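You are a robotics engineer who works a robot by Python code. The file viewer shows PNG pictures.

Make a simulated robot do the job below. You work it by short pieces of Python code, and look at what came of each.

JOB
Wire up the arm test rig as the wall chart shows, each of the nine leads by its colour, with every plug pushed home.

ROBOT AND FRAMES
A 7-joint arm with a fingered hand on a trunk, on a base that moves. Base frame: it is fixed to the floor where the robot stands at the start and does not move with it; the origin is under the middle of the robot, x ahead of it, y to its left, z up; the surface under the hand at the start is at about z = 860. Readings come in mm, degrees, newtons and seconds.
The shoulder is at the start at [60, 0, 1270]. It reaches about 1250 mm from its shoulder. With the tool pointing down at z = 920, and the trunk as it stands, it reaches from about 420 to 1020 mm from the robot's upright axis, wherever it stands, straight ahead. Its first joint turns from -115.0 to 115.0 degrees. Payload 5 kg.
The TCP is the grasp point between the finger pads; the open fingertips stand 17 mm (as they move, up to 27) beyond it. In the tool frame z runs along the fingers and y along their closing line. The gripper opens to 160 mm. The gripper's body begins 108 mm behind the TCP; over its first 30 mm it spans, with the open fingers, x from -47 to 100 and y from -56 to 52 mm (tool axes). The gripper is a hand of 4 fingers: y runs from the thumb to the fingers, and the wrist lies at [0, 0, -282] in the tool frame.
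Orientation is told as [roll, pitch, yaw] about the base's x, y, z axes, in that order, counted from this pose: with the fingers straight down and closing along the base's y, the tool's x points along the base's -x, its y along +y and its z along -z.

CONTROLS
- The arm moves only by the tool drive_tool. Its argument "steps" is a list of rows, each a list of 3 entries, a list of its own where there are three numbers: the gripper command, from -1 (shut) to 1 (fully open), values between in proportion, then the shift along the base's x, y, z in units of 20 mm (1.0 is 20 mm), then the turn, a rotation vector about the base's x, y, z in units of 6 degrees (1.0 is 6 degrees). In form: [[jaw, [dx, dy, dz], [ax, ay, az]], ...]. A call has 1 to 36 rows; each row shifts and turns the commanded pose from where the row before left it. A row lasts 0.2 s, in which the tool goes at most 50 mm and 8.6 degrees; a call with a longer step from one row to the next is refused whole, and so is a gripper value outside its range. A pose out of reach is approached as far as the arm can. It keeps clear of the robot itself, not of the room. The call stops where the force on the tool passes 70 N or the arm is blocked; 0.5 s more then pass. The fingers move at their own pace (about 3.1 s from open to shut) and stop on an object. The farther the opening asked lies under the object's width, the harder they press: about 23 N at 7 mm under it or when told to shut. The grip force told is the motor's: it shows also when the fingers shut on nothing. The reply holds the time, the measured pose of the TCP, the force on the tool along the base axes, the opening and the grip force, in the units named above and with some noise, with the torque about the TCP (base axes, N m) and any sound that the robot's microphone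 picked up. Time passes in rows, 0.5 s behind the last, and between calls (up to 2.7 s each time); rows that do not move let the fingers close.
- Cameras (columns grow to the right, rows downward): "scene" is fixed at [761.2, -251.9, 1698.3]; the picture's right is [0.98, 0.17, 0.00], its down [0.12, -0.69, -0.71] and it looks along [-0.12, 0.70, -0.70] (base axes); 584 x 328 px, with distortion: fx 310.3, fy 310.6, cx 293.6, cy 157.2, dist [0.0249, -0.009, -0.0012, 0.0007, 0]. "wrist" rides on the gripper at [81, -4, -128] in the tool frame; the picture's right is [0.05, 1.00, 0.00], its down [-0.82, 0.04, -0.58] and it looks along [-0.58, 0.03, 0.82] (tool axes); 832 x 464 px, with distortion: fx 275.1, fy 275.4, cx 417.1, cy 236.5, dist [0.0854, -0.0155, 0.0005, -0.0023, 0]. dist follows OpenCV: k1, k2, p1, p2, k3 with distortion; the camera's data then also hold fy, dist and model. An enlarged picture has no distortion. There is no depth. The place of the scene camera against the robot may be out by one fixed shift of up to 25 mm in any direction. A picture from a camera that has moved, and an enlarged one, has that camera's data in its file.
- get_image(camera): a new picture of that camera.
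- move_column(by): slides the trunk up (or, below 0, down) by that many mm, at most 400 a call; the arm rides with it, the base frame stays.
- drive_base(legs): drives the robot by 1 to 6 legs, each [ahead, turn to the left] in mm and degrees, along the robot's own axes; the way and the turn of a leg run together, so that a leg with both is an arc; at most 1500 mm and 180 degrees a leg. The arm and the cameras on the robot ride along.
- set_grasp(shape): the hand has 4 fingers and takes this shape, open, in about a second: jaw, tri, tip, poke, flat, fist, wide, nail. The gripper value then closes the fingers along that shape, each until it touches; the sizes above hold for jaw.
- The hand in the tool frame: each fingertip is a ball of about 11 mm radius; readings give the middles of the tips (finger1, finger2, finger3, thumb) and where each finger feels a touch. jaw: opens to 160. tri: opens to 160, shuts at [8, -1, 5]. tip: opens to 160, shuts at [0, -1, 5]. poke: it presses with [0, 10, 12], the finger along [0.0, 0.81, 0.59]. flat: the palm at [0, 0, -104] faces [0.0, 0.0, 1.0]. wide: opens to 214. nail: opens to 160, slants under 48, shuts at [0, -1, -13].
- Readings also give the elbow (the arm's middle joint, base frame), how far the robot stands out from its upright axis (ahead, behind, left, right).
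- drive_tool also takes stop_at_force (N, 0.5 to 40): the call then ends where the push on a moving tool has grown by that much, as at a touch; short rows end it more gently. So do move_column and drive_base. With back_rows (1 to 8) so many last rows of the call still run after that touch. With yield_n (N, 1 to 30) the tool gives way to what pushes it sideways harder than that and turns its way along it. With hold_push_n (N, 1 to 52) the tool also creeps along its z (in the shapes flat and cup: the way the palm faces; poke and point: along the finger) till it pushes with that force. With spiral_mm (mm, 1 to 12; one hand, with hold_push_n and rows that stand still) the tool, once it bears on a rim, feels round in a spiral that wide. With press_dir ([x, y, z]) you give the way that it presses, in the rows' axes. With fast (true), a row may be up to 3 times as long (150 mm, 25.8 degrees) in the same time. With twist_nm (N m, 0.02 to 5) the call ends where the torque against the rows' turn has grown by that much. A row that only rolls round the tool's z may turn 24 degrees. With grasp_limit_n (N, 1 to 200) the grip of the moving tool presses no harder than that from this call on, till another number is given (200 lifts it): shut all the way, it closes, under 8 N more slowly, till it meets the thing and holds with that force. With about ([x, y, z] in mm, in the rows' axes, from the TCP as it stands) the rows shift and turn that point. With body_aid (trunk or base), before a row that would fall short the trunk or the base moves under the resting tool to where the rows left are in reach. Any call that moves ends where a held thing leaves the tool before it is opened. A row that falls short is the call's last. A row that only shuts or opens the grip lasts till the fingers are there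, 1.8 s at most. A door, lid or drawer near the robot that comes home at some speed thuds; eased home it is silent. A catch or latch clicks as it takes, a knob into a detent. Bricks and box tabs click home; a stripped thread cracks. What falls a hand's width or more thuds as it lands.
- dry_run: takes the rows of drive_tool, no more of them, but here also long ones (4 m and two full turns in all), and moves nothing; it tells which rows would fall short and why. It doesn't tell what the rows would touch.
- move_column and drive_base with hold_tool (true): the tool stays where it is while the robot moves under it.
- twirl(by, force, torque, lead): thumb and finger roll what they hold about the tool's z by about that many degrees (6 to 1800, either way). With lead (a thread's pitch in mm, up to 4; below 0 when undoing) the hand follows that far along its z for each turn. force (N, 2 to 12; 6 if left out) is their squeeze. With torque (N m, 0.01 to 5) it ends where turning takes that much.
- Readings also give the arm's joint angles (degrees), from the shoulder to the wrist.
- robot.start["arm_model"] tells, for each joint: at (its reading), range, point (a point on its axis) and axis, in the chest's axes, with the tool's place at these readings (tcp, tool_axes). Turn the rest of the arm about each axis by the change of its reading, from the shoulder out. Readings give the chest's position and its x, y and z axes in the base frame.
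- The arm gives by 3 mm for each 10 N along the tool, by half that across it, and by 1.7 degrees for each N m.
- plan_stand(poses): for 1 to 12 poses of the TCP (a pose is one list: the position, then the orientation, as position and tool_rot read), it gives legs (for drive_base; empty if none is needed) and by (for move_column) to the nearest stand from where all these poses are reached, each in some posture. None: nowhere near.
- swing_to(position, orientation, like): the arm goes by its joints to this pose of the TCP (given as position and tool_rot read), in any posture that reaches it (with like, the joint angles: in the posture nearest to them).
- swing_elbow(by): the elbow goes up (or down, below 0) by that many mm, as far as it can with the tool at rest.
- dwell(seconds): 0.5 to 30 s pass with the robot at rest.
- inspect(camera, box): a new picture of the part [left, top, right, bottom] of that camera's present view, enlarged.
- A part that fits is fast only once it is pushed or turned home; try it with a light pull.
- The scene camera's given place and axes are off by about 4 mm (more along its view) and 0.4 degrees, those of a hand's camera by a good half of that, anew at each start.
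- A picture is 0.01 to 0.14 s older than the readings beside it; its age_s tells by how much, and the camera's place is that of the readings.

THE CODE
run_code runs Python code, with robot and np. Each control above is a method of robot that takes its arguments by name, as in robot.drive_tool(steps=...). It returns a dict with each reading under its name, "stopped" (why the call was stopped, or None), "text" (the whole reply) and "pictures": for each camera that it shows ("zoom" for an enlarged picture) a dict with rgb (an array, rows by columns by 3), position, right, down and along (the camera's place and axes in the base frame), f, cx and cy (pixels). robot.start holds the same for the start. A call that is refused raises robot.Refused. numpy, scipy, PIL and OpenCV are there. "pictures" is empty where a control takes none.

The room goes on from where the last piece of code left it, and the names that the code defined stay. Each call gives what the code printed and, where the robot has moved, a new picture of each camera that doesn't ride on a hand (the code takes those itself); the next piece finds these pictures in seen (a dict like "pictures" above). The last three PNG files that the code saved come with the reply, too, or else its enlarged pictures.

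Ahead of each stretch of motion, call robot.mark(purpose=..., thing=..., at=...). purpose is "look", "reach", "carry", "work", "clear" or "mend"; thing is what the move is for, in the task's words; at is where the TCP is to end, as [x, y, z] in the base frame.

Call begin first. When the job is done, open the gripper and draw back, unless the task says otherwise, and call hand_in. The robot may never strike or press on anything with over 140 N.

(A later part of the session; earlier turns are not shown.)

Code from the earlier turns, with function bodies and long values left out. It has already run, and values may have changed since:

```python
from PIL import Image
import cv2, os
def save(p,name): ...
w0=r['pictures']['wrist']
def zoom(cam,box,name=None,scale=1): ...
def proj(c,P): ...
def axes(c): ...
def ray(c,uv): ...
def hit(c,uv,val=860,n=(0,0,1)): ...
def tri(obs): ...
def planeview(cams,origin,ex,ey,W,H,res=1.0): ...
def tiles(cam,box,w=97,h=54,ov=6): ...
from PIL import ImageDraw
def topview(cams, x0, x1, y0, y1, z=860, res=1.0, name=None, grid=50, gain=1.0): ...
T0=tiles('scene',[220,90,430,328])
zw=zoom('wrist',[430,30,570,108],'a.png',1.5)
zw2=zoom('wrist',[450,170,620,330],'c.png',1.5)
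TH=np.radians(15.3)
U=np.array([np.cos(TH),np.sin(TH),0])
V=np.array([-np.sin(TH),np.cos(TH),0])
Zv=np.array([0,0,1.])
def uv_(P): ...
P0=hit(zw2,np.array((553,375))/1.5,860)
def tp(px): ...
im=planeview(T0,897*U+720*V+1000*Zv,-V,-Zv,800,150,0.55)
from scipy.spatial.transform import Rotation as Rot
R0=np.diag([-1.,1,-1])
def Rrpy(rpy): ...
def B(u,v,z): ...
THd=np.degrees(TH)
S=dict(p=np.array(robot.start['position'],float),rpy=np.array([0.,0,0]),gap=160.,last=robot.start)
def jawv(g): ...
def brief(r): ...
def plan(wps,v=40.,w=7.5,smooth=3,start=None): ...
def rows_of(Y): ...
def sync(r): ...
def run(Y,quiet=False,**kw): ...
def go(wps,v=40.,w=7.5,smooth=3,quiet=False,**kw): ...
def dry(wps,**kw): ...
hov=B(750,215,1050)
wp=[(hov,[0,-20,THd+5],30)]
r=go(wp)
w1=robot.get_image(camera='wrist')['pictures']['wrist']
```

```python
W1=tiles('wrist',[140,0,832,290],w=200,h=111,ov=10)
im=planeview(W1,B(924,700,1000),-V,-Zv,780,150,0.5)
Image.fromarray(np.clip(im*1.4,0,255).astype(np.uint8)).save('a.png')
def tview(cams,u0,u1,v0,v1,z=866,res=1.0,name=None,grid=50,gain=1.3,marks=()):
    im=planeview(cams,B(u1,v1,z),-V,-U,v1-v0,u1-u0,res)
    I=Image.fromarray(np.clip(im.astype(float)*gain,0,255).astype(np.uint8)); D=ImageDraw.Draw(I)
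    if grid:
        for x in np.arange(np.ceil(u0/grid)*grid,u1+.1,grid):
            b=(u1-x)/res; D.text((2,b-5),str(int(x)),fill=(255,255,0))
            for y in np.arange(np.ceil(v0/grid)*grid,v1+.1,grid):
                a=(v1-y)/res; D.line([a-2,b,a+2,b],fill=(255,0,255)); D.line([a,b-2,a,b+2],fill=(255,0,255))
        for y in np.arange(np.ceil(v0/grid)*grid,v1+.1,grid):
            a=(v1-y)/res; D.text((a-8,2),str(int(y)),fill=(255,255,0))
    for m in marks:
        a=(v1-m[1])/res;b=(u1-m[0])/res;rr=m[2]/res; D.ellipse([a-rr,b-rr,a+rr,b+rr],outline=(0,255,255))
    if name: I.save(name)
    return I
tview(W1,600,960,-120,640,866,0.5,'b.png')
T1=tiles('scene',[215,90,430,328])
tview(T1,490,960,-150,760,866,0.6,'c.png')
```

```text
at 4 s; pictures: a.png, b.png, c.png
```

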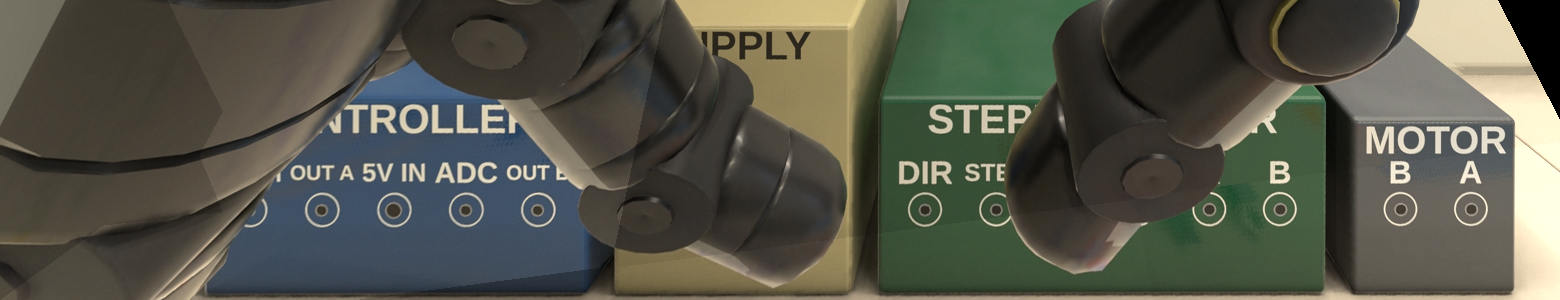

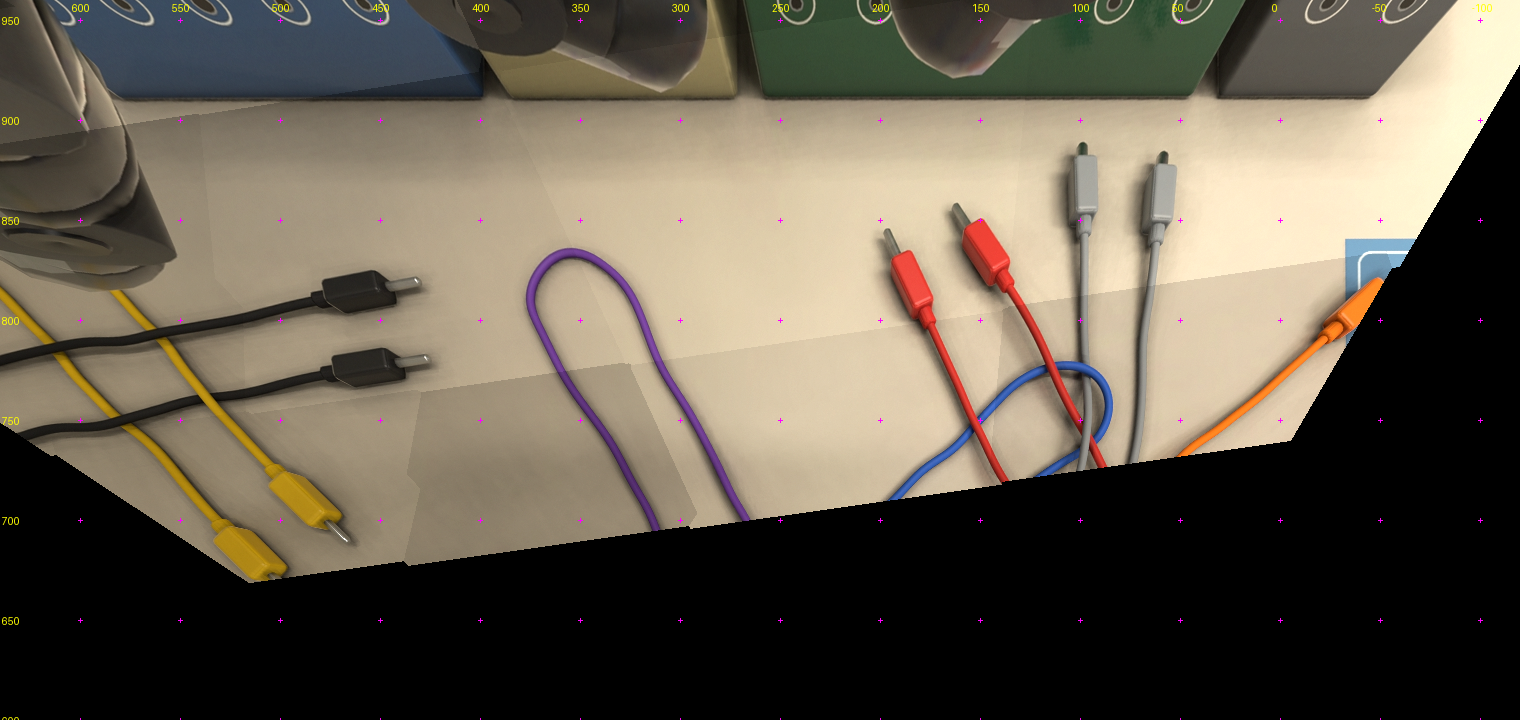

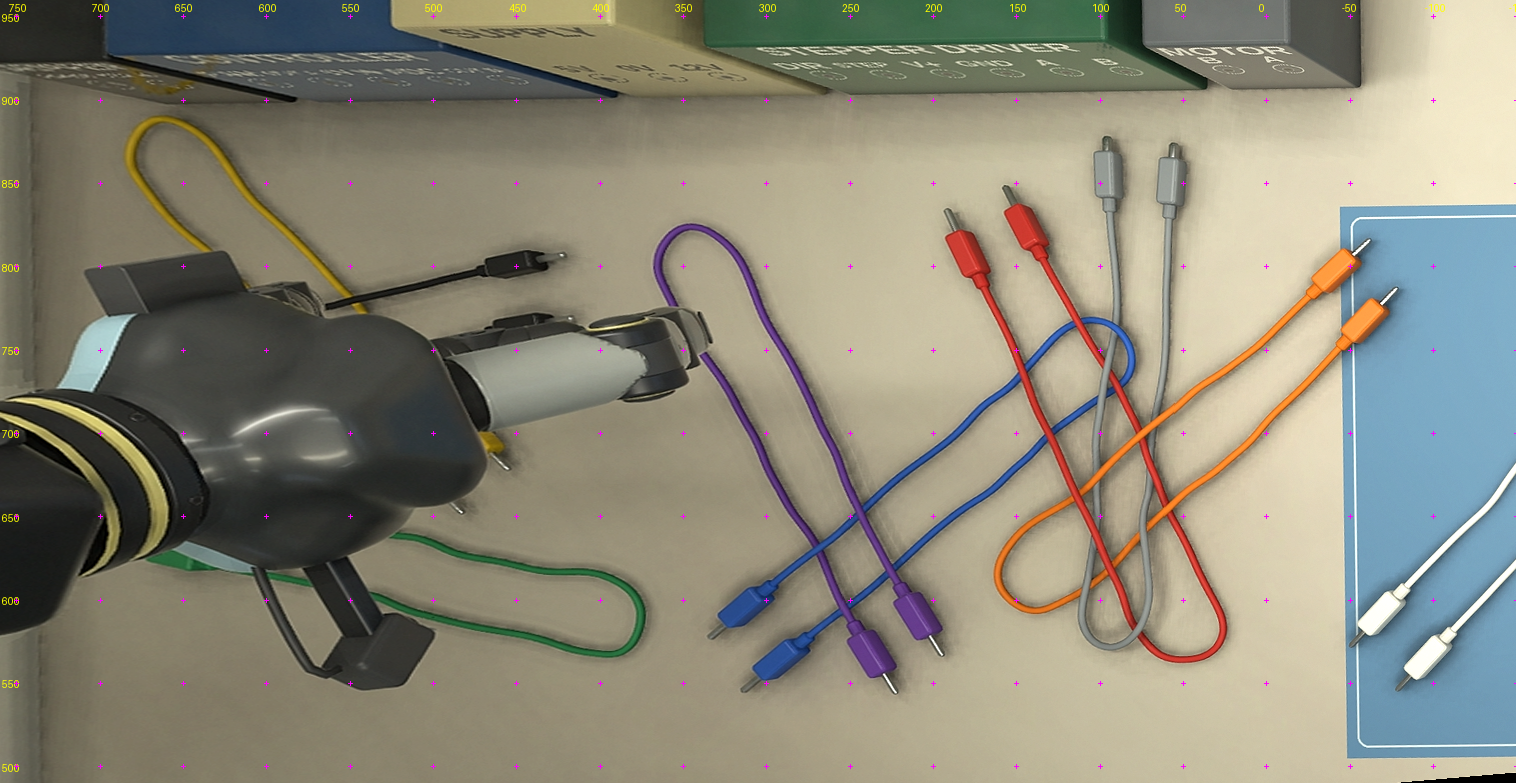

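```python
print(np.array([c['position'] for c in W1]).round(2)[:5], np.array([c['along'] for c in W1]).round(4)[:5])
print(np.std([c['position'] for c in W1],0))
r=S['last']; Rt=Rrpy(r['tool_rot']); pt=np.array(r['position'])
print(Rt.T@(w1['position']-pt), Rt.T@np.stack(axes(w1),1))
r=robot.start; Rt=Rrpy(r['tool_rot']); pt=np.array(r['position'])
print(Rt.T@(w0['position']-pt), Rt.T@np.stack(axes(w0),1))
def Rx(a): return Rot.from_euler('x',a,degrees=True).as_matrix()
def Ry(a): return Rot.from_euler('y',a,degrees=True).as_matrix()
def Rz(a): return Rot.from_euler('z',a,degrees=True).as_matrix()
def Gm(t=30,rho=3.5,skew=8): return Rx(rho)@Rz(skew)@Ry(-t)@R0
ft=np.array(S['last']['fingertips']); pc=(ft[1]+ft[3])/2
for t,rho,sk in [(30,3.5,8),(25,3.5,8),(30,3.5,1.8),(35,4,6)]:
    G=Gm(t,rho,sk); print(t,rho,sk,((ft-pc)@G.T).round(1).tolist(), (G@(np.array([100,0,-108])-pc)).round(0))
```

```text
[[ 555.4  359.9 1143.2]
 [ 555.4  359.9 1143.2]
 [ 555.4  359.9 1143.2]
 [ 555.4  359.9 1143.2]
 [ 555.4  359.9 1143.2]] [[ 0.7572  0.3153 -0.5721]
 [ 0.7572  0.3153 -0.5721]
 [ 0.7572  0.3153 -0.5721]
 [ 0.7572  0.3153 -0.5721]
 [ 0.7572  0.3153 -0.5721]]
[1.13686838e-13 5.68434189e-14 2.27373675e-13]
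[  79.84461116   -2.76148983 -127.72075885] [[ 0.05296679 -0.8168682  -0.57438737]
 [ 0.9985954   0.04256781  0.03154683]
 [-0.00131919 -0.57525153  0.81797551]]
[  80.7          -2.77694247 -127.80504133] [[ 0.05138273 -0.81579903 -0.57604839]
 [ 0.99867817  0.04273447  0.02856022]
 [ 0.00131772 -0.57675446  0.8169165 ]]
30 3.5 8 [[-50.1, 116.1, 4.6], [-3.1, 25.8, 0.6], [2.5, 121.8, 35.3], [3.1, -25.8, -0.6]] [-141.  -21.   46.]
25 3.5 8 [[-50.2, 115.9, 7.5], [-3.2, 25.8, 0.6], [4.8, 122.3, 33.5], [3.2, -25.8, -0.6]] [-136.  -21.   58.]
30 3.5 1.8 [[-37.3, 120.8, 4.9], [-0.3, 26.0, 0.7], [15.8, 120.8, 35.3], [0.3, -26.0, -0.7]] [-142.   -6.   47.]
35 4 6 [[-45.7, 118.0, 2.8], [-2.2, 25.9, 0.9], [4.3, 121.0, 38.0], [2.2, -25.9, -0.9]] [-145.  -16.   34.]
at 4 s; pictures: none, as the robot has not moved
```

```python
r=robot.get_image(camera='wrist'); print(r.keys()); c=r['pictures']['wrist']; print(c['position'],c['along'])
from scipy import ndimage, optimize
def ringfit(cams,v0,z0,uf=917.5,R=None,show=None,search=6,dark=False):
    res=0.1; H=16+search
    # choose the picture where the socket is most central
    best=None
    for c in cams:
        q,Z=proj(c,B(uf,v0,z0)); h,w=c['rgb'].shape[:2]
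        m=min(q[0],w-q[0],q[1],h-q[1])
        if Z>0 and (best is None or m>best[0]): best=(m,c)
    c=best[1]
    im=planeview([c],B(uf,v0+H,z0+H),-V,-Zv,2*H,2*H,res)
    g=cv2.GaussianBlur(im.astype(np.float32).mean(2),(0,0),1.5)
    if dark: g=-g
    ang=np.linspace(0,2*np.pi,90,endpoint=False)
    def score(p):
        cx,cy,R=p
        def s(rr): return ndimage.map_coordinates(g,[(cy+rr*np.sin(ang)+H)/res,(cx+rr*np.cos(ang)+H)/res],order=1,mode='nearest')
        return -np.mean(np.clip(s(R)-np.maximum(s(R-1.1),s(R+1.1)),-15,1e3))
    cand=[(score((a,b,rr)),a,b,rr) for a in np.arange(-search,search+.1,.5) for b in np.arange(-search,search+.1,.5) for rr in (7.4,7.8,8.2)]
    s0=min(cand); o=optimize.minimize(score,s0[1:],method='Nelder-Mead',options=dict(xatol=.01,initial_simplex=np.array(s0[1:])+np.vstack([np.zeros(3),np.eye(3)*.25])))
    P=B(uf,v0-o.x[0],z0-o.x[1])
    I=Image.fromarray(im);D=ImageDraw.Draw(I);a,b,rr=(o.x[0]+H)/res,(o.x[1]+H)/res,o.x[2]/res
    D.ellipse([a-rr,b-rr,a+rr,b+rr],outline=(255,0,0));D.line([a-5,b,a+5,b],fill=(0,255,0));D.line([a,b-5,a,b+5],fill=(0,255,0))
    return dict(c=c,px=proj(c,P)[0],P=uv_(P),R=o.x[2],score=-o.fun,im=I)
names=['G1','G2','PWM','OUTA','5VIN','ADC','OUTB','5V','0V','12V','DIR','STEP','V+','GND','A','B','MB','MA']
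vs=[655,620,567,532,497,461,426,366,331,296,237,202,168,133,98,63,4,-31]
SV=dict(zip(names,vs))
OBS=[]
for n in ['OUTA','5VIN','ADC','OUTB','DIR','A','B','MB','MA']:
    f=ringfit(W1,SV[n],901); print(n,f['P'].round(2),round(f['R'],2),round(f['score'],1)); OBS.append(('w1',n,f['c'],f['px']))
f=ringfit([zw2],-23,901,uf=922); print(f['P'],f['R'],f['score']); OBS.append(('w0','MA',f['c'],f['px']))
print(tri([(o[2],o[3]) for o in OBS if o[1]=='MA']), uv_(tri([(o[2],o[3]) for o in OBS if o[1]=='MA'])[0]))
zg=zoom('wrist',[235,105,374,183],'a.png',1.5)
tview([zg],830,900,40,120,872,0.1,'b.png',grid=10)
```

```text
dict_keys(['stopped', 'text', 'taken', 'pictures'])
[ 555.4  359.9 1143.2] [ 0.7572  0.3153 -0.5721]
OUTA [917.5  531.58 900.76] 7.92 79.0
5VIN [917.5  496.34 900.79] 7.91 78.5
ADC [917.5  461.16 900.82] 7.95 78.6
OUTB [917.5  425.97 900.84] 7.91 85.6
DIR [917.5  236.9  900.97] 7.87 89.0
A [917.5   97.9  901.15] 7.83 77.2
B [917.5   63.45 901.2 ] 7.83 102.5
MB [917.5    4.44 901.24] 7.81 94.7
MA [917.5  -29.99 901.26] 7.79 94.8
[922.         -24.29466579 901.48687326] 7.789535990567378 39.31070327758789
(array([889.44546678, 215.74348977, 905.99157175]), [1.92, 1.92]) [914.85011595 -26.60370456 905.99157175]
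at 4 s; pictures: a.png, b.png
```

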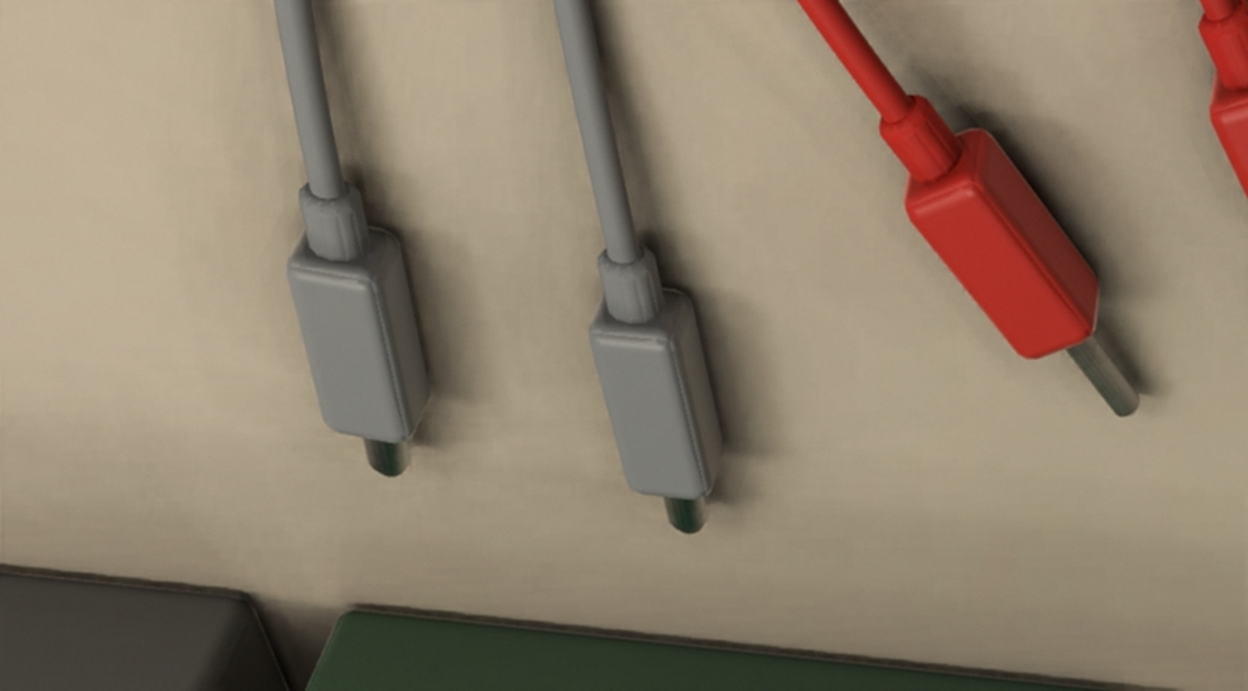

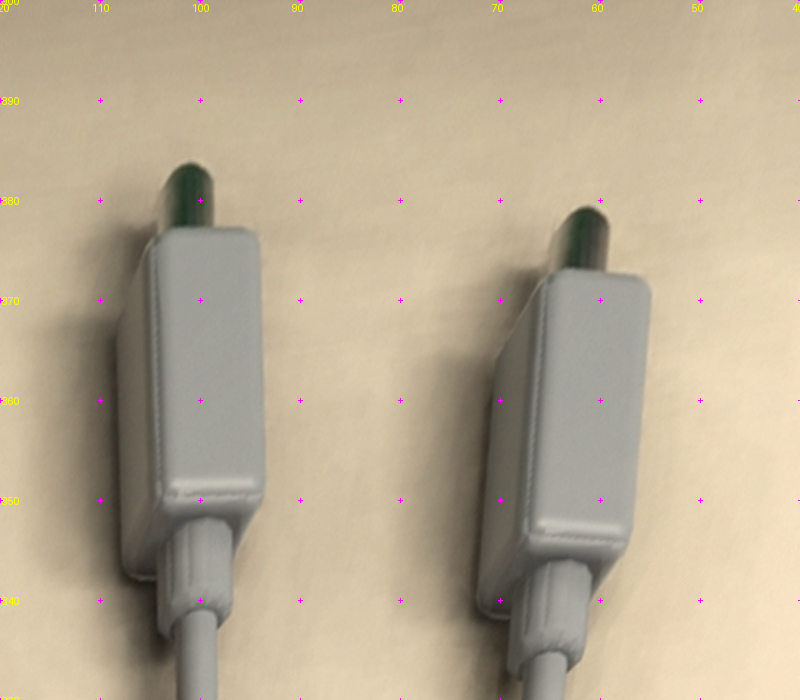

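```python
PC=np.array([0.3,-1.6,4.2])   # middle between the two pinch tips, tool frame
G=Gm(30,3.5,8)
def pose_for(Pc,yaw,G=G,roll=0,pitch=0,ref=None):
    """Pc: pinch centre (u,v,z); yaw of plug in bench frame"""
    R=Rz(THd+yaw)@Ry(-pitch)@Rx(roll)@G
    rpy=Rot.from_matrix(R@R0.T).as_euler('xyz',degrees=True)
    rpy[2]+=360*np.round((THd+yaw-rpy[2])/360)
    return B(*Pc)-R@PC,rpy
def mark(purpose,thing,p): robot.mark(purpose=purpose,thing=thing,at=[round(float(x),1) for x in p])
p,q=pose_for((850,100,905),0)
mark('reach','grey lead, first plug',p)
r=robot.move_column(by=-230,hold_tool=True); brief(r); print(r['elbow'],r['chest position'])
sync(r)
W2=tiles('wrist',[140,150,700,262],w=200,h=111,ov=10)
dry([(p,q,21)])
r=go([(p,q,21)],v=35)
w3=robot.get_image(camera='wrist')['pictures']['wrist']; save(w3,'w.png')
z3=zoom('wrist',[320,130,520,260],'a.png',1.5)
```

```text
stopped: None | uvz [ 749.7  215.  1050.3] | time=8.2 position=[666.4, 405.2, 1050.3] tool_rot=[0.2, -20.1, 20.2] contact_force=[-0.8, -0.6, 0.0] wrist_torque=[-0.01, 0.01, 0.01] finger_gap=29.6 grip_force=0.0 fingertips=[[30.0, 125.0, -15.8], [0.2, 25.1, 6.1], [-30.1, 124.7, -15.5], [0.3, -28.0, 4.4]] joint angles=[-17.6, 21.1, 23.0, 98.6, -19.9, 44.0, -60.3]
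[260.1, 83.1, 1492.2] [-0.1, 0.2, 1041.3]
dry: every row is in reach
fingertips at the last pose, as now bent (base frame): [[711.0, 422.0, 913.0], [784.0, 345.0, 904.0], [759.0, 441.0, 943.0], [804.0, 296.0, 903.0]]
stopped: None | uvz [847.9  99.6 907.4] | time=10.2 position=[791.6, 319.8, 907.4] tool_rot=[3.7, -30.1, 21.4] contact_force=[0.2, 0.9, 0.0] wrist_torque=[0.01, 0.03, 0.01] finger_gap=21.6 grip_force=0.1 fingertips=[[29.9, 124.5, -14.1], [-0.1, 21.6, 5.6], [-30.6, 123.8, -13.8], [-0.4, -22.7, 4.0]] joint angles=[-7.7, 33.0, 19.7, 103.0, -25.4, 16.5, -68.2]
   > joints allow a turn about the tool's z of: [120.0, -140.0]
   err [ 0.4 -1.5 -1.5] rows 8
at 10 s; pictures: scene, w.png, a.png
```

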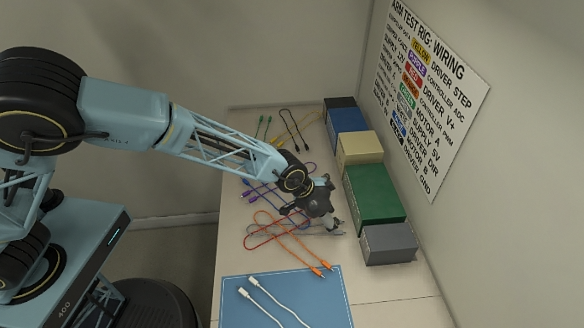

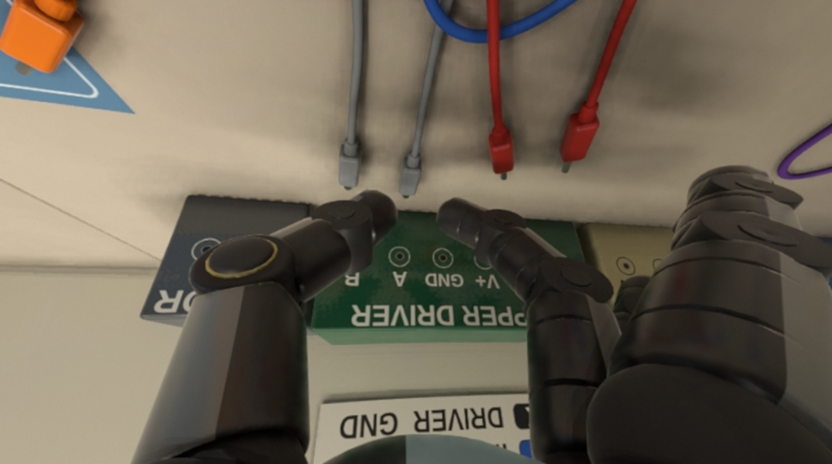

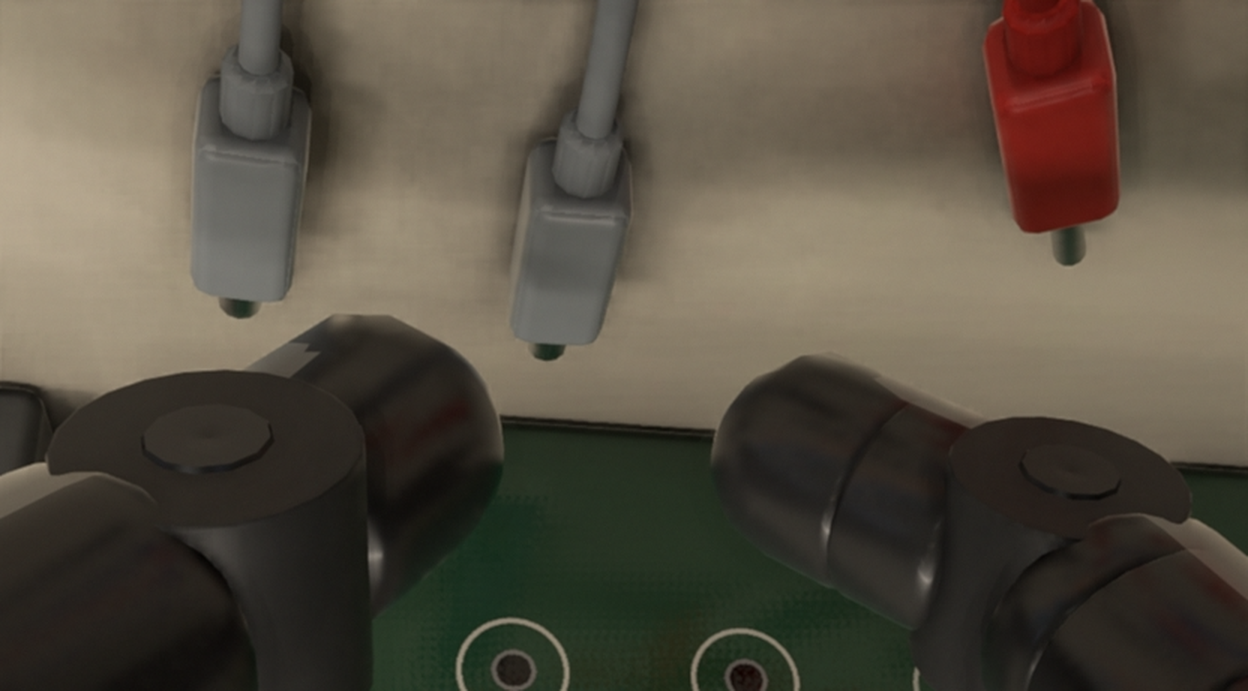

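```python
W3=tiles('wrist',[150,195,700,300],w=140,h=78,ov=30)
def ringobs(tag,cams,n,uf=917.5,z0=901,search=6,dark=False,v0=None):
    f=ringfit(cams,SV[n] if v0 is None else v0,z0,uf=uf,search=search,dark=dark)
    P=f['P']; a=np.linspace(0,2*np.pi,8,endpoint=False)
    pts=np.array([B(P[0],P[1]+f['R']*np.cos(t),P[2]+f['R']*np.sin(t)) for t in a])
    f['ring']=proj(f['c'],pts)[0]; f['tag']=tag; f['n']=n
    print(tag,n,P.round(2),round(f['R'],2),round(f['score'],1))
    return f
OBS=[]
for n in ['OUTA','5VIN','ADC','OUTB','DIR','A','B','MB','MA']: OBS.append(ringobs('w1',W1,n))
OBS.append(ringobs('w0',[zw2],'MA',uf=922,v0=-24))
for n in ['OUTA','5VIN','ADC','OUTB','DIR','A','B','MB','MA']: OBS.append(ringobs('w2',W2,n))
ims=[]
for n,d in [('A',0),('GND',0),('12V',1)]:
    OBS.append(ringobs('w3',W3,n,dark=d)); ims.append(np.array(OBS[-1]['im']))
Image.fromarray(np.hstack(ims)).save('a.png')
print(W2[0]['position'],W2[0]['along'],W1[0]['position'],W1[0]['along'])
r=S['last']; Rt=Rrpy(r['tool_rot']); pt=np.array(r['position'])
print(Rt.T@(w3['position']-pt), Rt.T@np.stack(axes(w3),1))
```

```text
w1 OUTA [917.5  531.58 900.76] 7.92 79.0
w1 5VIN [917.5  496.34 900.79] 7.91 78.5
w1 ADC [917.5  461.16 900.82] 7.95 78.6
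w1 OUTB [917.5  425.97 900.84] 7.91 85.6
w1 DIR [917.5  236.9  900.97] 7.87 89.0
w1 A [917.5   97.9  901.15] 7.83 77.2
w1 B [917.5   63.45 901.2 ] 7.83 102.5
w1 MB [917.5    4.44 901.24] 7.81 94.7
w1 MA [917.5  -29.99 901.26] 7.79 94.8
w0 MA [922.   -24.29 901.49] 7.79 39.3
w2 OUTA [917.5  529.   900.79] 7.87 59.2
w2 5VIN [917.5 494.  900.8] 7.87 59.7
w2 ADC [917.5  459.02 900.81] 7.91 60.5
w2 OUTB [917.5  424.03 900.82] 7.87 64.9
w2 DIR [917.5  235.83 900.88] 7.84 84.5
w2 A [917.5   97.22 900.86] 7.8 90.9
w2 B [917.5   62.84 900.88] 7.81 94.3
w2 MB [917.5    3.92 900.89] 7.8 86.5
w2 MA [917.5 -30.5 900.9] 7.79 87.0
w3 A [917.5  100.62 902.08] 7.91 96.7
w3 GND [917.5  135.73 902.21] 7.95 88.7
w3 12V [917.5  301.46 902.84] 7.97 60.4
[ 556.3  359.5 1143.5] [ 0.7583  0.3154 -0.5706] [ 555.4  359.9 1143.2] [ 0.7572  0.3153 -0.5721]
[  80.66373678   -1.85560078 -128.28814565] [[ 5.01137344e-02 -8.14818750e-01 -5.77545684e-01]
 [ 9.98743380e-01  4.11880606e-02  2.85517785e-02]
 [ 5.23462174e-04 -5.78250765e-01  8.15858921e-01]]
at 10 s; pictures: a.png
```

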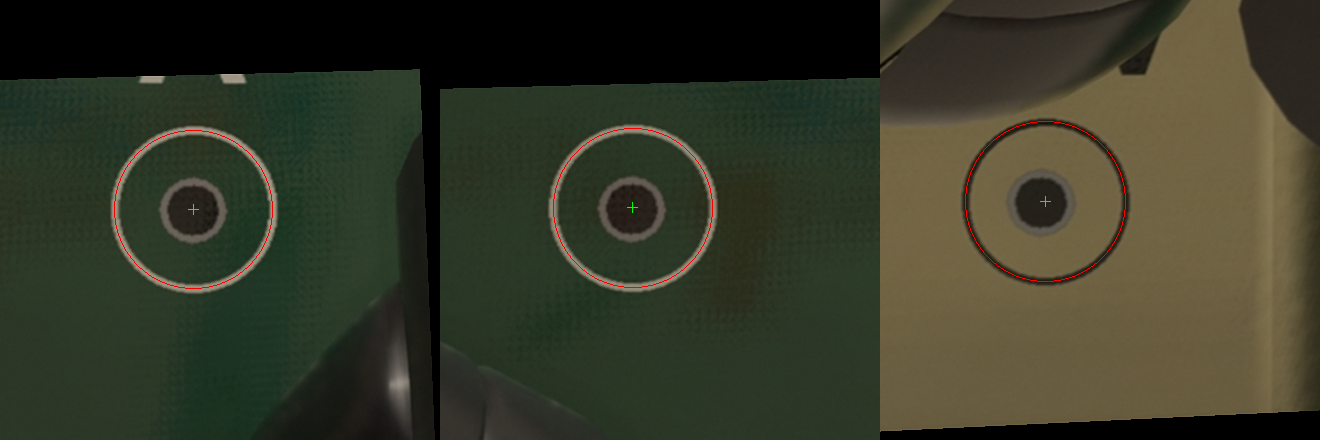

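```python
def adj(c,d):
    r,dn,al=axes(c); M=np.stack([r,dn,al],1)
    c2=dict(c); c2['position']=np.asarray(c['position'],float)+M@d[:3]
    M2=M@Rot.from_rotvec(d[3:6],degrees=True).as_matrix()
    c2['right'],c2['down'],c2['along']=M2[:,0],M2[:,1],M2[:,2]
    return c2
def sockP(x,n):  # x: u0, slope, z, R, v...
    v=x[4+names.index(n)]; return np.array([x[0]+x[1]*(v-300)/1000,v,x[2]])
CAL=dict(w=np.zeros(6),s=np.zeros(6),x=np.r_[917.5,0,901,7.9,vs])
EXTRA=[]  # (cam, px, tool-frame point in camera frame) constraints
def bundle(verbose=True):
    tags=sorted(set(o['tag'] for o in OBS if not o['tag'].startswith('s')))
    a=np.linspace(0,2*np.pi,8,endpoint=False)
    def res(p):
        dw,ds,x=p[:6],p[6:12],p[12:34]; nz=p[34:].reshape(-1,6)
        out=[dw[:3]/2.5,dw[3:]/0.3,ds[:3]/15,ds[3:]/0.5,(nz[:,:3]/0.4).ravel(),(nz[:,3:]/0.1).ravel(),(x[4:]-np.array(vs))/30]
        for o in OBS:
            sc_=o['tag'].startswith('s')
            c=adj(o['c'],ds if sc_ else dw+nz[tags.index(o['tag'])])
            P=sockP(x,o['n']); e=np.array([x[1]/1000,1,0])
            pts=P+x[3]*(np.cos(a)[:,None]*e+np.sin(a)[:,None]*Zv)
            q=proj(c,pts@np.stack([U,V,Zv]))[0]
            out.append(((q-o['ring'])/(2.0 if sc_ else 1.2)).ravel())
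        for f in EXTRA: out.append(f(dw))
        return np.concatenate(out)
    p0=np.r_[CAL['w'],CAL['s'],CAL['x'],np.zeros(6*len(tags))]
    o=optimize.least_squares(res,p0,loss='soft_l1',f_scale=2)
    p=o.x; CAL.update(w=p[:6],s=p[6:12],x=p[12:34],nz=dict(zip(tags,p[34:].reshape(-1,6))))
    sd=np.sqrt(np.diag(np.linalg.pinv(o.jac.T@o.jac)))
    if verbose:
        print('mount',p[:6].round(2),'sd',sd[:6].round(2)); print('scene',p[6:12].round(2)); print('face',p[12:16].round(2),sd[12:16].round(2)); print(dict(zip(names,p[16:34].round(1).tolist())))
        print('rms',np.sqrt(np.mean(o.fun**2)).round(2),'nz rms',np.sqrt((p[34:].reshape(-1,6)**2).mean(0)).round(2))
bundle()
# nominal mount in the tool frame
MT=np.array([80.7,-3.5,-128.0]); MR=np.array([[0.0514,-0.8158,-0.5760],[0.9987,0.0422,0.0295],[0.0002,-0.5768,0.8169]])
ft=np.array(S['last']['fingertips'])
ct=dict(z3); ct['position']=MT; ct['right'],ct['down'],ct['along']=MR.T
I=Image.fromarray(z3['rgb']).resize((1664,z3['rgb'].shape[0]*2)); D=ImageDraw.Draw(I)
for cc,col in ((ct,(255,0,0)),(adj(ct,CAL['w']),(0,255,0))):
    for k in (1,3):
        q,Z=proj(cc,ft[k]); rr=11*cc['f']/Z; D.ellipse([2*(q[0]-rr),2*(q[1]-rr),2*(q[0]+rr),2*(q[1]+rr)],outline=col)
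I.save('a.png'); print(z3['f'])
```

```text
mount [-0.46  0.84  2.72  0.3   0.12 -0.24] sd [2.3  2.26 2.08 0.2  0.16 0.12]
scene [-0. -0. -0. -0.  0.  0.]
face [912.71  -7.46 903.26   7.7 ] [2.47 3.51 2.29 0.04]
{'G1': 655.0, 'G2': 620.0, 'PWM': 567.0, 'OUTA': 523.5, '5VIN': 489.3, 'ADC': 455.1, 'OUTB': 420.8, '5V': 366.0, '0V': 331.0, '12V': 294.4, 'DIR': 236.4, 'STEP': 202.0, 'V+': 168.0, 'GND': 134.2, 'A': 100.2, 'B': 66.3, 'MB': 8.3, 'MA': -25.6}
rms 0.19 nz rms [0.16 0.13 0.42 0.03 0.05 0.04]
985.1
at 10 s; pictures: a.png
```

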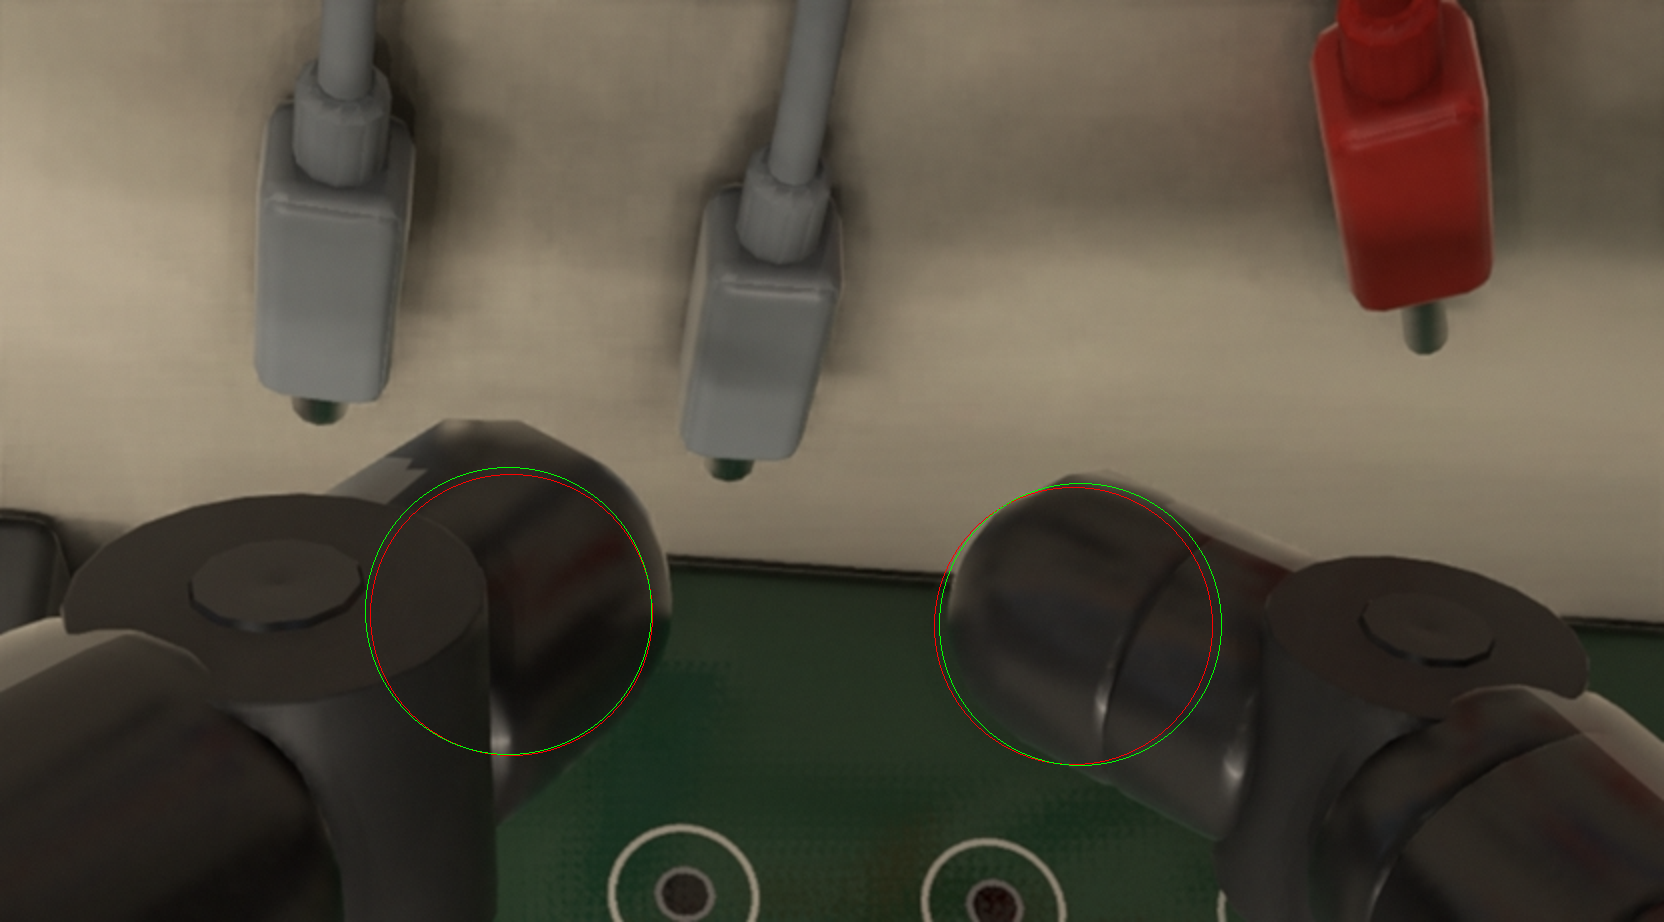

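```python
MB_=np.stack([U,V,Zv],1)   # bench -> base
DIM=dict(L=26.,W=12.,H=12.,r=1.5)
PIN=dict(grey=(11.,2.75),red=(15.,2.0),black=(15.,2.0),green=(15.,2.0),blue=(15.,2.0),white=(14.,1.5),yellow=(14.,1.5),orange=(14.,1.5),purple=(14.,1.5))
_a=np.linspace(0,2*np.pi,24,endpoint=False); CIRC=np.stack([np.cos(_a),np.sin(_a)],1)
def Rplug(x): return Rz(x[3])@Ry(-x[4])@Rx(x[5])   # x: u,v,z of the front-face centre, yaw, pitch(up), roll
def hull_s(c,cent,rad):
    q,Z=proj(c,cent); pts=(q[:,None,:]+CIRC[None]*(rad*c['f']/Z)[:,None,None]).reshape(-1,2)
    return cv2.convexHull(pts.astype(np.float32))[:,0,:].astype(float)
def hull_p(c,P): return cv2.convexHull(proj(c,P)[0].astype(np.float32))[:,0,:].astype(float)
def shapes(c,x,col,dim=None,pin=None):
    d=dim or DIM; pl,pr=pin or PIN[col]; R=Rplug(x); o=np.asarray(x[:3]); r=d['r']
    W=lambda P:(np.asarray(P,float)@R.T+o)@MB_.T
    body=hull_s(c,W([[a,b,e] for a in(-r,-d['L']+r) for b in(-d['W']/2+r,d['W']/2-r) for e in(-d['H']/2+r,d['H']/2-r)]),r)
    pin_=hull_s(c,W([[0,0,0],[pl-pr,0,0]]),pr)
    boot=hull_p(c,W([[a,3.5*s,3.5*t] for a in(-d['L'],-d['L']-7.5) for s,t in CIRC]))
    return body,pin_,boot
def samp(h,step=2.):
    h2=np.vstack([h,h[:1]]); d=np.linalg.norm(np.diff(h2,axis=0),axis=1); s=np.r_[0,np.cumsum(d)]
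    t=np.arange(0,s[-1],step); P=np.stack([np.interp(t,s,h2[:,0]),np.interp(t,s,h2[:,1])],1)
    T=np.roll(P,-1,0)-np.roll(P,1,0); T/=np.linalg.norm(T,axis=1)[:,None]+1e-9
    return P,np.stack([T[:,1],-T[:,0]],1)
def inside(h,P,m=0.):
    e=np.roll(h,-1,0)-h; L=np.linalg.norm(e,axis=1); k=L>1e-6; e=e[k]/L[k,None]; hh=h[k]
    cr=e[None,:,0]*(P[:,None,1]-hh[None,:,1])-e[None,:,1]*(P[:,None,0]-hh[None,:,0])
    sg=np.sign(cv2.contourArea(h.astype(np.float32),True))
    return (cr*sg>-m).all(1)
def contour(c,x,col,**k):
    b,p,t=shapes(c,x,col,**k); st=max(1.,np.sqrt(cv2.contourArea(b.astype(np.float32)))/40)
    Pb,Nb=samp(b,st);Pp,Np=samp(p,st);Pt,Nt=samp(t,st)
    kb=~inside(p,Pb)&~inside(t,Pb); kp=~inside(b,Pp,1); kt=~inside(b,Pt,1)
    return np.vstack([Pb[kb],Pp[kp],Pt[kt]]),np.vstack([Nb[kb],Np[kp],Nt[kt]])
def grads(c,sig):
    im=np.log(np.asarray(c['rgb'],np.float32)+12); im=cv2.GaussianBlur(im,(0,0),sig)
    m=im.mean(2,keepdims=True); im=np.concatenate([m,2.0*(im-m)],2)
    return np.gradient(im,axis=1)*sig,np.gradient(im,axis=0)*sig
def escore(c,g,x,col,**k):
    P,N=contour(c,x,col,**k)
    mx,my=P[:,0].astype(np.float32)[None],P[:,1].astype(np.float32)[None]
    gx=np.stack([ndimage.map_coordinates(g[0][...,i],[P[:,1],P[:,0]],order=1) for i in range(4)],1)
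    gy=np.stack([ndimage.map_coordinates(g[1][...,i],[P[:,1],P[:,0]],order=1) for i in range(4)],1)
    e=np.linalg.norm(gx*N[:,:1]+gy*N[:,1:],axis=1)
    return np.mean(e/(e+0.12))
def pfit(cs,x0,col,free=(0,1,3),sigs=(6,3,1.3),prior=None,steps=(1.5,1,1,3,3,3),**k):
    if isinstance(cs,dict): cs=[cs]
    x=np.array(x0,float); free=list(free); steps=np.array(steps,float); xi=x.copy()
    for sg in sigs:
        gs=[grads(c,max(0.8,sg*min(1,(c['f']/proj(c,B(*x[:3]))[1])/8))) for c in cs]
        def f(y):
            xx=x.copy(); xx[free]=y
            s=-sum(escore(c,g,xx,col,**k) for c,g in zip(cs,gs))
            if prior is not None: s+=0.004*np.sum(((xx-xi)/np.array(prior))**2)
            return s
        y0=x[free]; o=optimize.minimize(f,y0,method='Nelder-Mead',options=dict(xatol=.03,fatol=1e-4,maxfev=500,initial_simplex=y0+np.vstack([np.zeros(len(free)),np.diag(steps[free])*sg/6])))
        x[free]=o.x
    return x,-o.fun
def overlay(c,items,name=None,sc=2,pts=(),crop=None):
    I=Image.fromarray(np.clip(np.asarray(c['rgb'],float)*1.35,0,255).astype(np.uint8)); I=I.resize((int(I.width*sc),int(I.height*sc)),Image.BICUBIC); D=ImageDraw.Draw(I)
    for x,col in items:
        P,_=contour(c,x,col)
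        for a,b in (P[::2]+.5)*sc-.5: D.ellipse([a-.6,b-.6,a+.6,b+.6],fill=(0,255,255))
    for P in pts:
        a,b=(proj(c,B(*P))[0]+.5)*sc-.5; D.line([a-6,b,a+6,b],fill=(255,0,255)); D.line([a,b-6,a,b+6],fill=(255,0,255))
    if crop is not None:
        a,b=proj(c,B(*crop[0]))[0]*sc; I=I.crop((int(a-crop[1]/2),int(b-crop[2]/2),int(a+crop[1]/2),int(b+crop[2]/2)))
    if name: I.save(name)
    return I
def look(cam,P,full=None,w=None):
    """sharpest enlargement round the bench point P, with the calibration applied"""
    full=full or robot.get_image(camera=cam)['pictures'][cam]
    d=CAL['w'] if cam=='wrist' else CAL['s']
    q=proj(adj(full,d),B(*P))[0]; Wm,Hm=(584,328) if cam=='scene' else (832,464)
    w=w or Wm/6; h=w*Hm/Wm
    x=np.clip(q[0]-w/2,0,Wm-w-1);y=np.clip(q[1]-h/2,0,Hm-h-1)
    z=zoom(cam,[x,y,x+w,y+h]); z2=adj(z,d); z2['raw']=z
    return z2
ZT=862.5
c=look('wrist',(860,80,868))
out=[]
for x0 in ([873,101,ZT+6,0,0,0],[869,62,ZT+6,-4,0,0]):
    x,s=pfit(c,x0,'grey'); print('w3',x.round(2),s); out.append((x,'grey'))
    x2,s=pfit(adj(zg,CAL['w']+CAL['nz']['w1']),x,'grey'); print('w1',x2.round(2),s)
    x2,s=pfit([adj(c,CAL['nz']['w3']),adj(zg,CAL['w']+CAL['nz']['w1'])],x,'grey',free=(0,1,2,3)); print('both',x2.round(2),s)
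overlay(c,out,'a.png',1.8); overlay(adj(zg,CAL['w']+CAL['nz']['w1']),out,'b.png',1.8)
```

```text
w3 [873.69 100.73 868.5    1.46   0.     0.  ] 0.2546358767893819
w1 [874.98 101.34 868.5    1.95   0.     0.  ] 0.3181328567949355
both [876.3  100.75 867.05   1.75   0.     0.  ] 0.6000096662466928
w3 [869.89  62.14 868.5   -4.38   0.     0.  ] 0.3177622794081136
w1 [870.93  62.58 868.5   -3.9    0.     0.  ] 0.32402214000304363
both [872.15  61.75 867.11  -4.28   0.     0.  ] 0.6554360339571959
at 10 s; pictures: a.png, b.png
```

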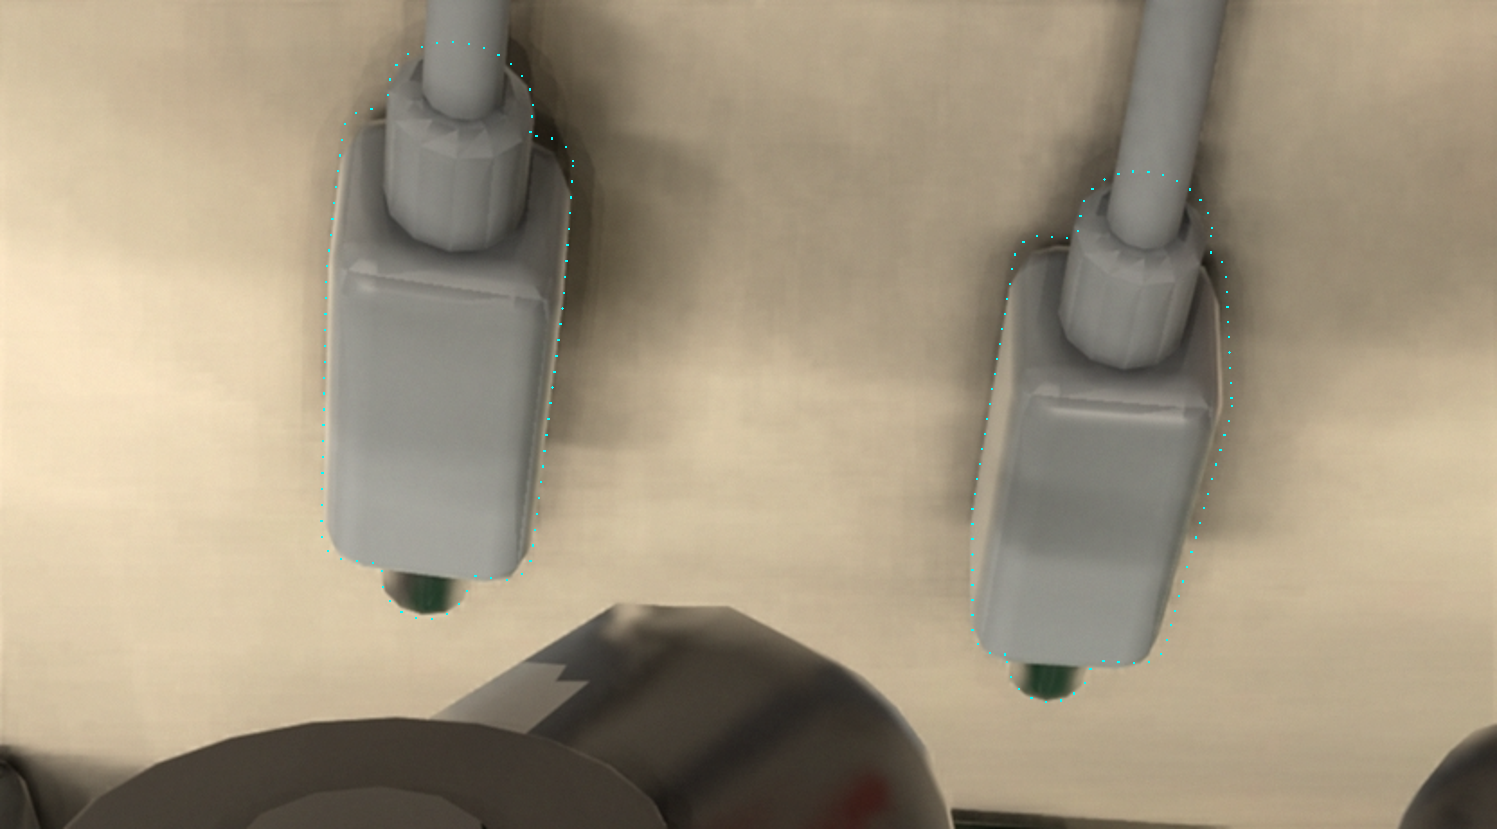

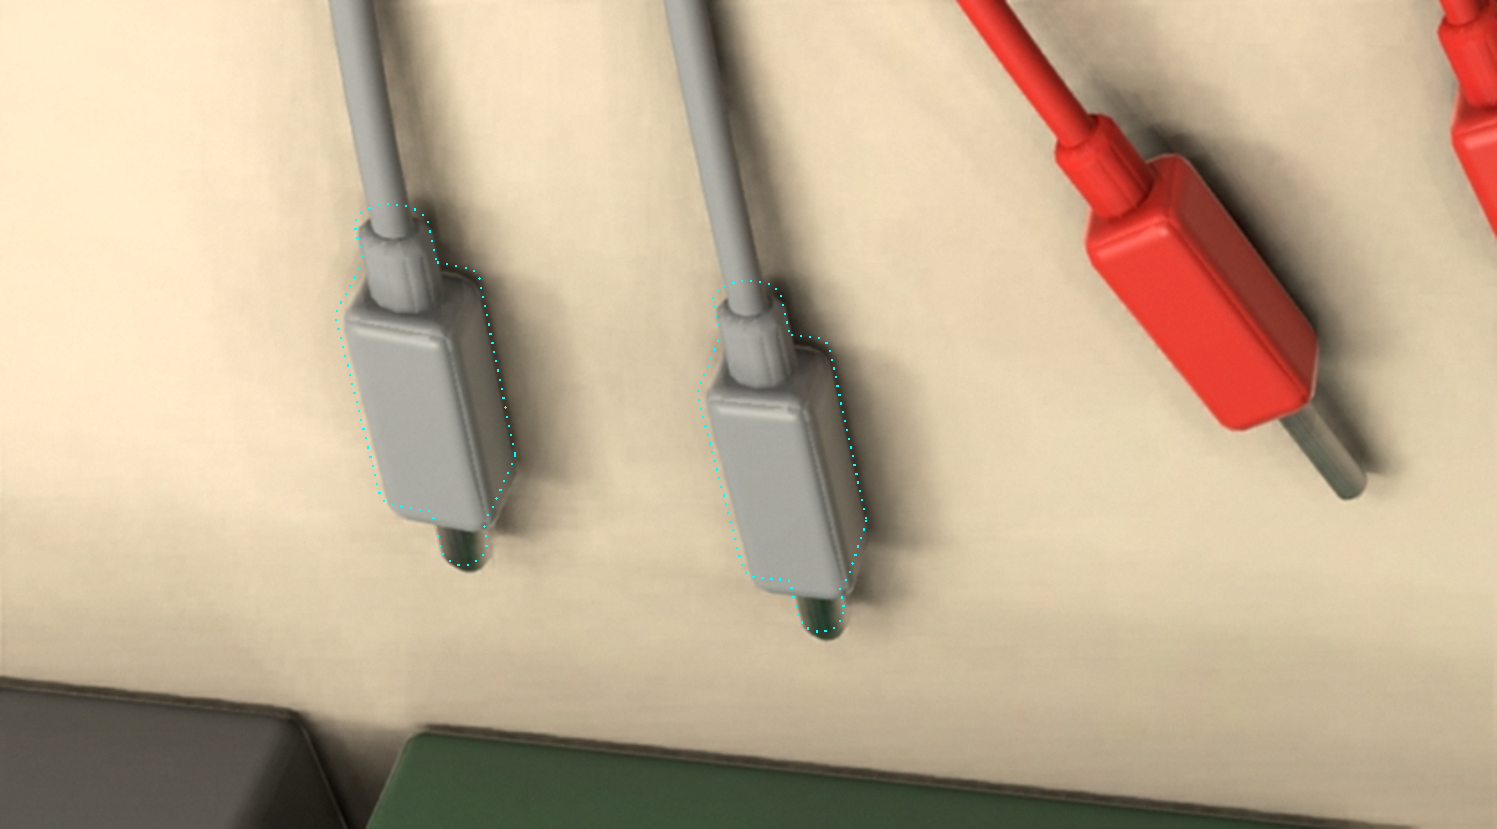

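```python
ca=adj(look('wrist',(835,145,868)),CAL['nz']['w3']); cb=adj(zg,CAL['w']+CAL['nz']['w1'])
x,s=pfit([ca,cb],[845,155,867,28,0,0],'red',free=(0,1,2,3),sigs=(12,6,3,1.3)); print(x.round(2),s)
gs=[grads(ca,1.2),grads(cb,0.9)]
def f(y):
    xx=np.r_[y[:4],0,0]; d=dict(L=y[4],W=y[5],H=y[6],r=y[7])
    return -sum(escore(c_,g,xx,'red',dim=d,pin=(y[8],y[9])) for c_,g in zip([ca,cb],gs))
y0=np.r_[x[:4],26,11.5,11.5,1.5,15,2]
for it in range(3):
    o=optimize.minimize(f,y0,method='Nelder-Mead',options=dict(maxfev=900,initial_simplex=y0+np.vstack([np.zeros(10),np.eye(10)*.4]))); y0=o.x; print(y0.round(2),o.fun)
DIM.update(L=y0[4],W=y0[5],H=y0[6],r=y0[7]); PIN['red']=(y0[8],y0[9])
overlay(ca,[(np.r_[y0[:4],0,0],'red')],'a.png',1.8); overlay(cb,[(np.r_[y0[:4],0,0],'red')],'b.png',1.8)
```

```text
[843.36 155.53 867.78  32.04   0.     0.  ] 0.8765438988514276
[843.13 155.43 868.21  32.08  26.04  11.78  11.44   1.46  15.17   1.86] -0.9055043183064277
[843.   155.45 868.3   32.31  25.92  11.81  11.43   1.52  15.4    1.9 ] -0.9095937583430215
[843.   155.45 868.3   32.31  25.92  11.81  11.43   1.52  15.4    1.9 ] -0.9095937583430215
at 10 s; pictures: a.png, b.png
```

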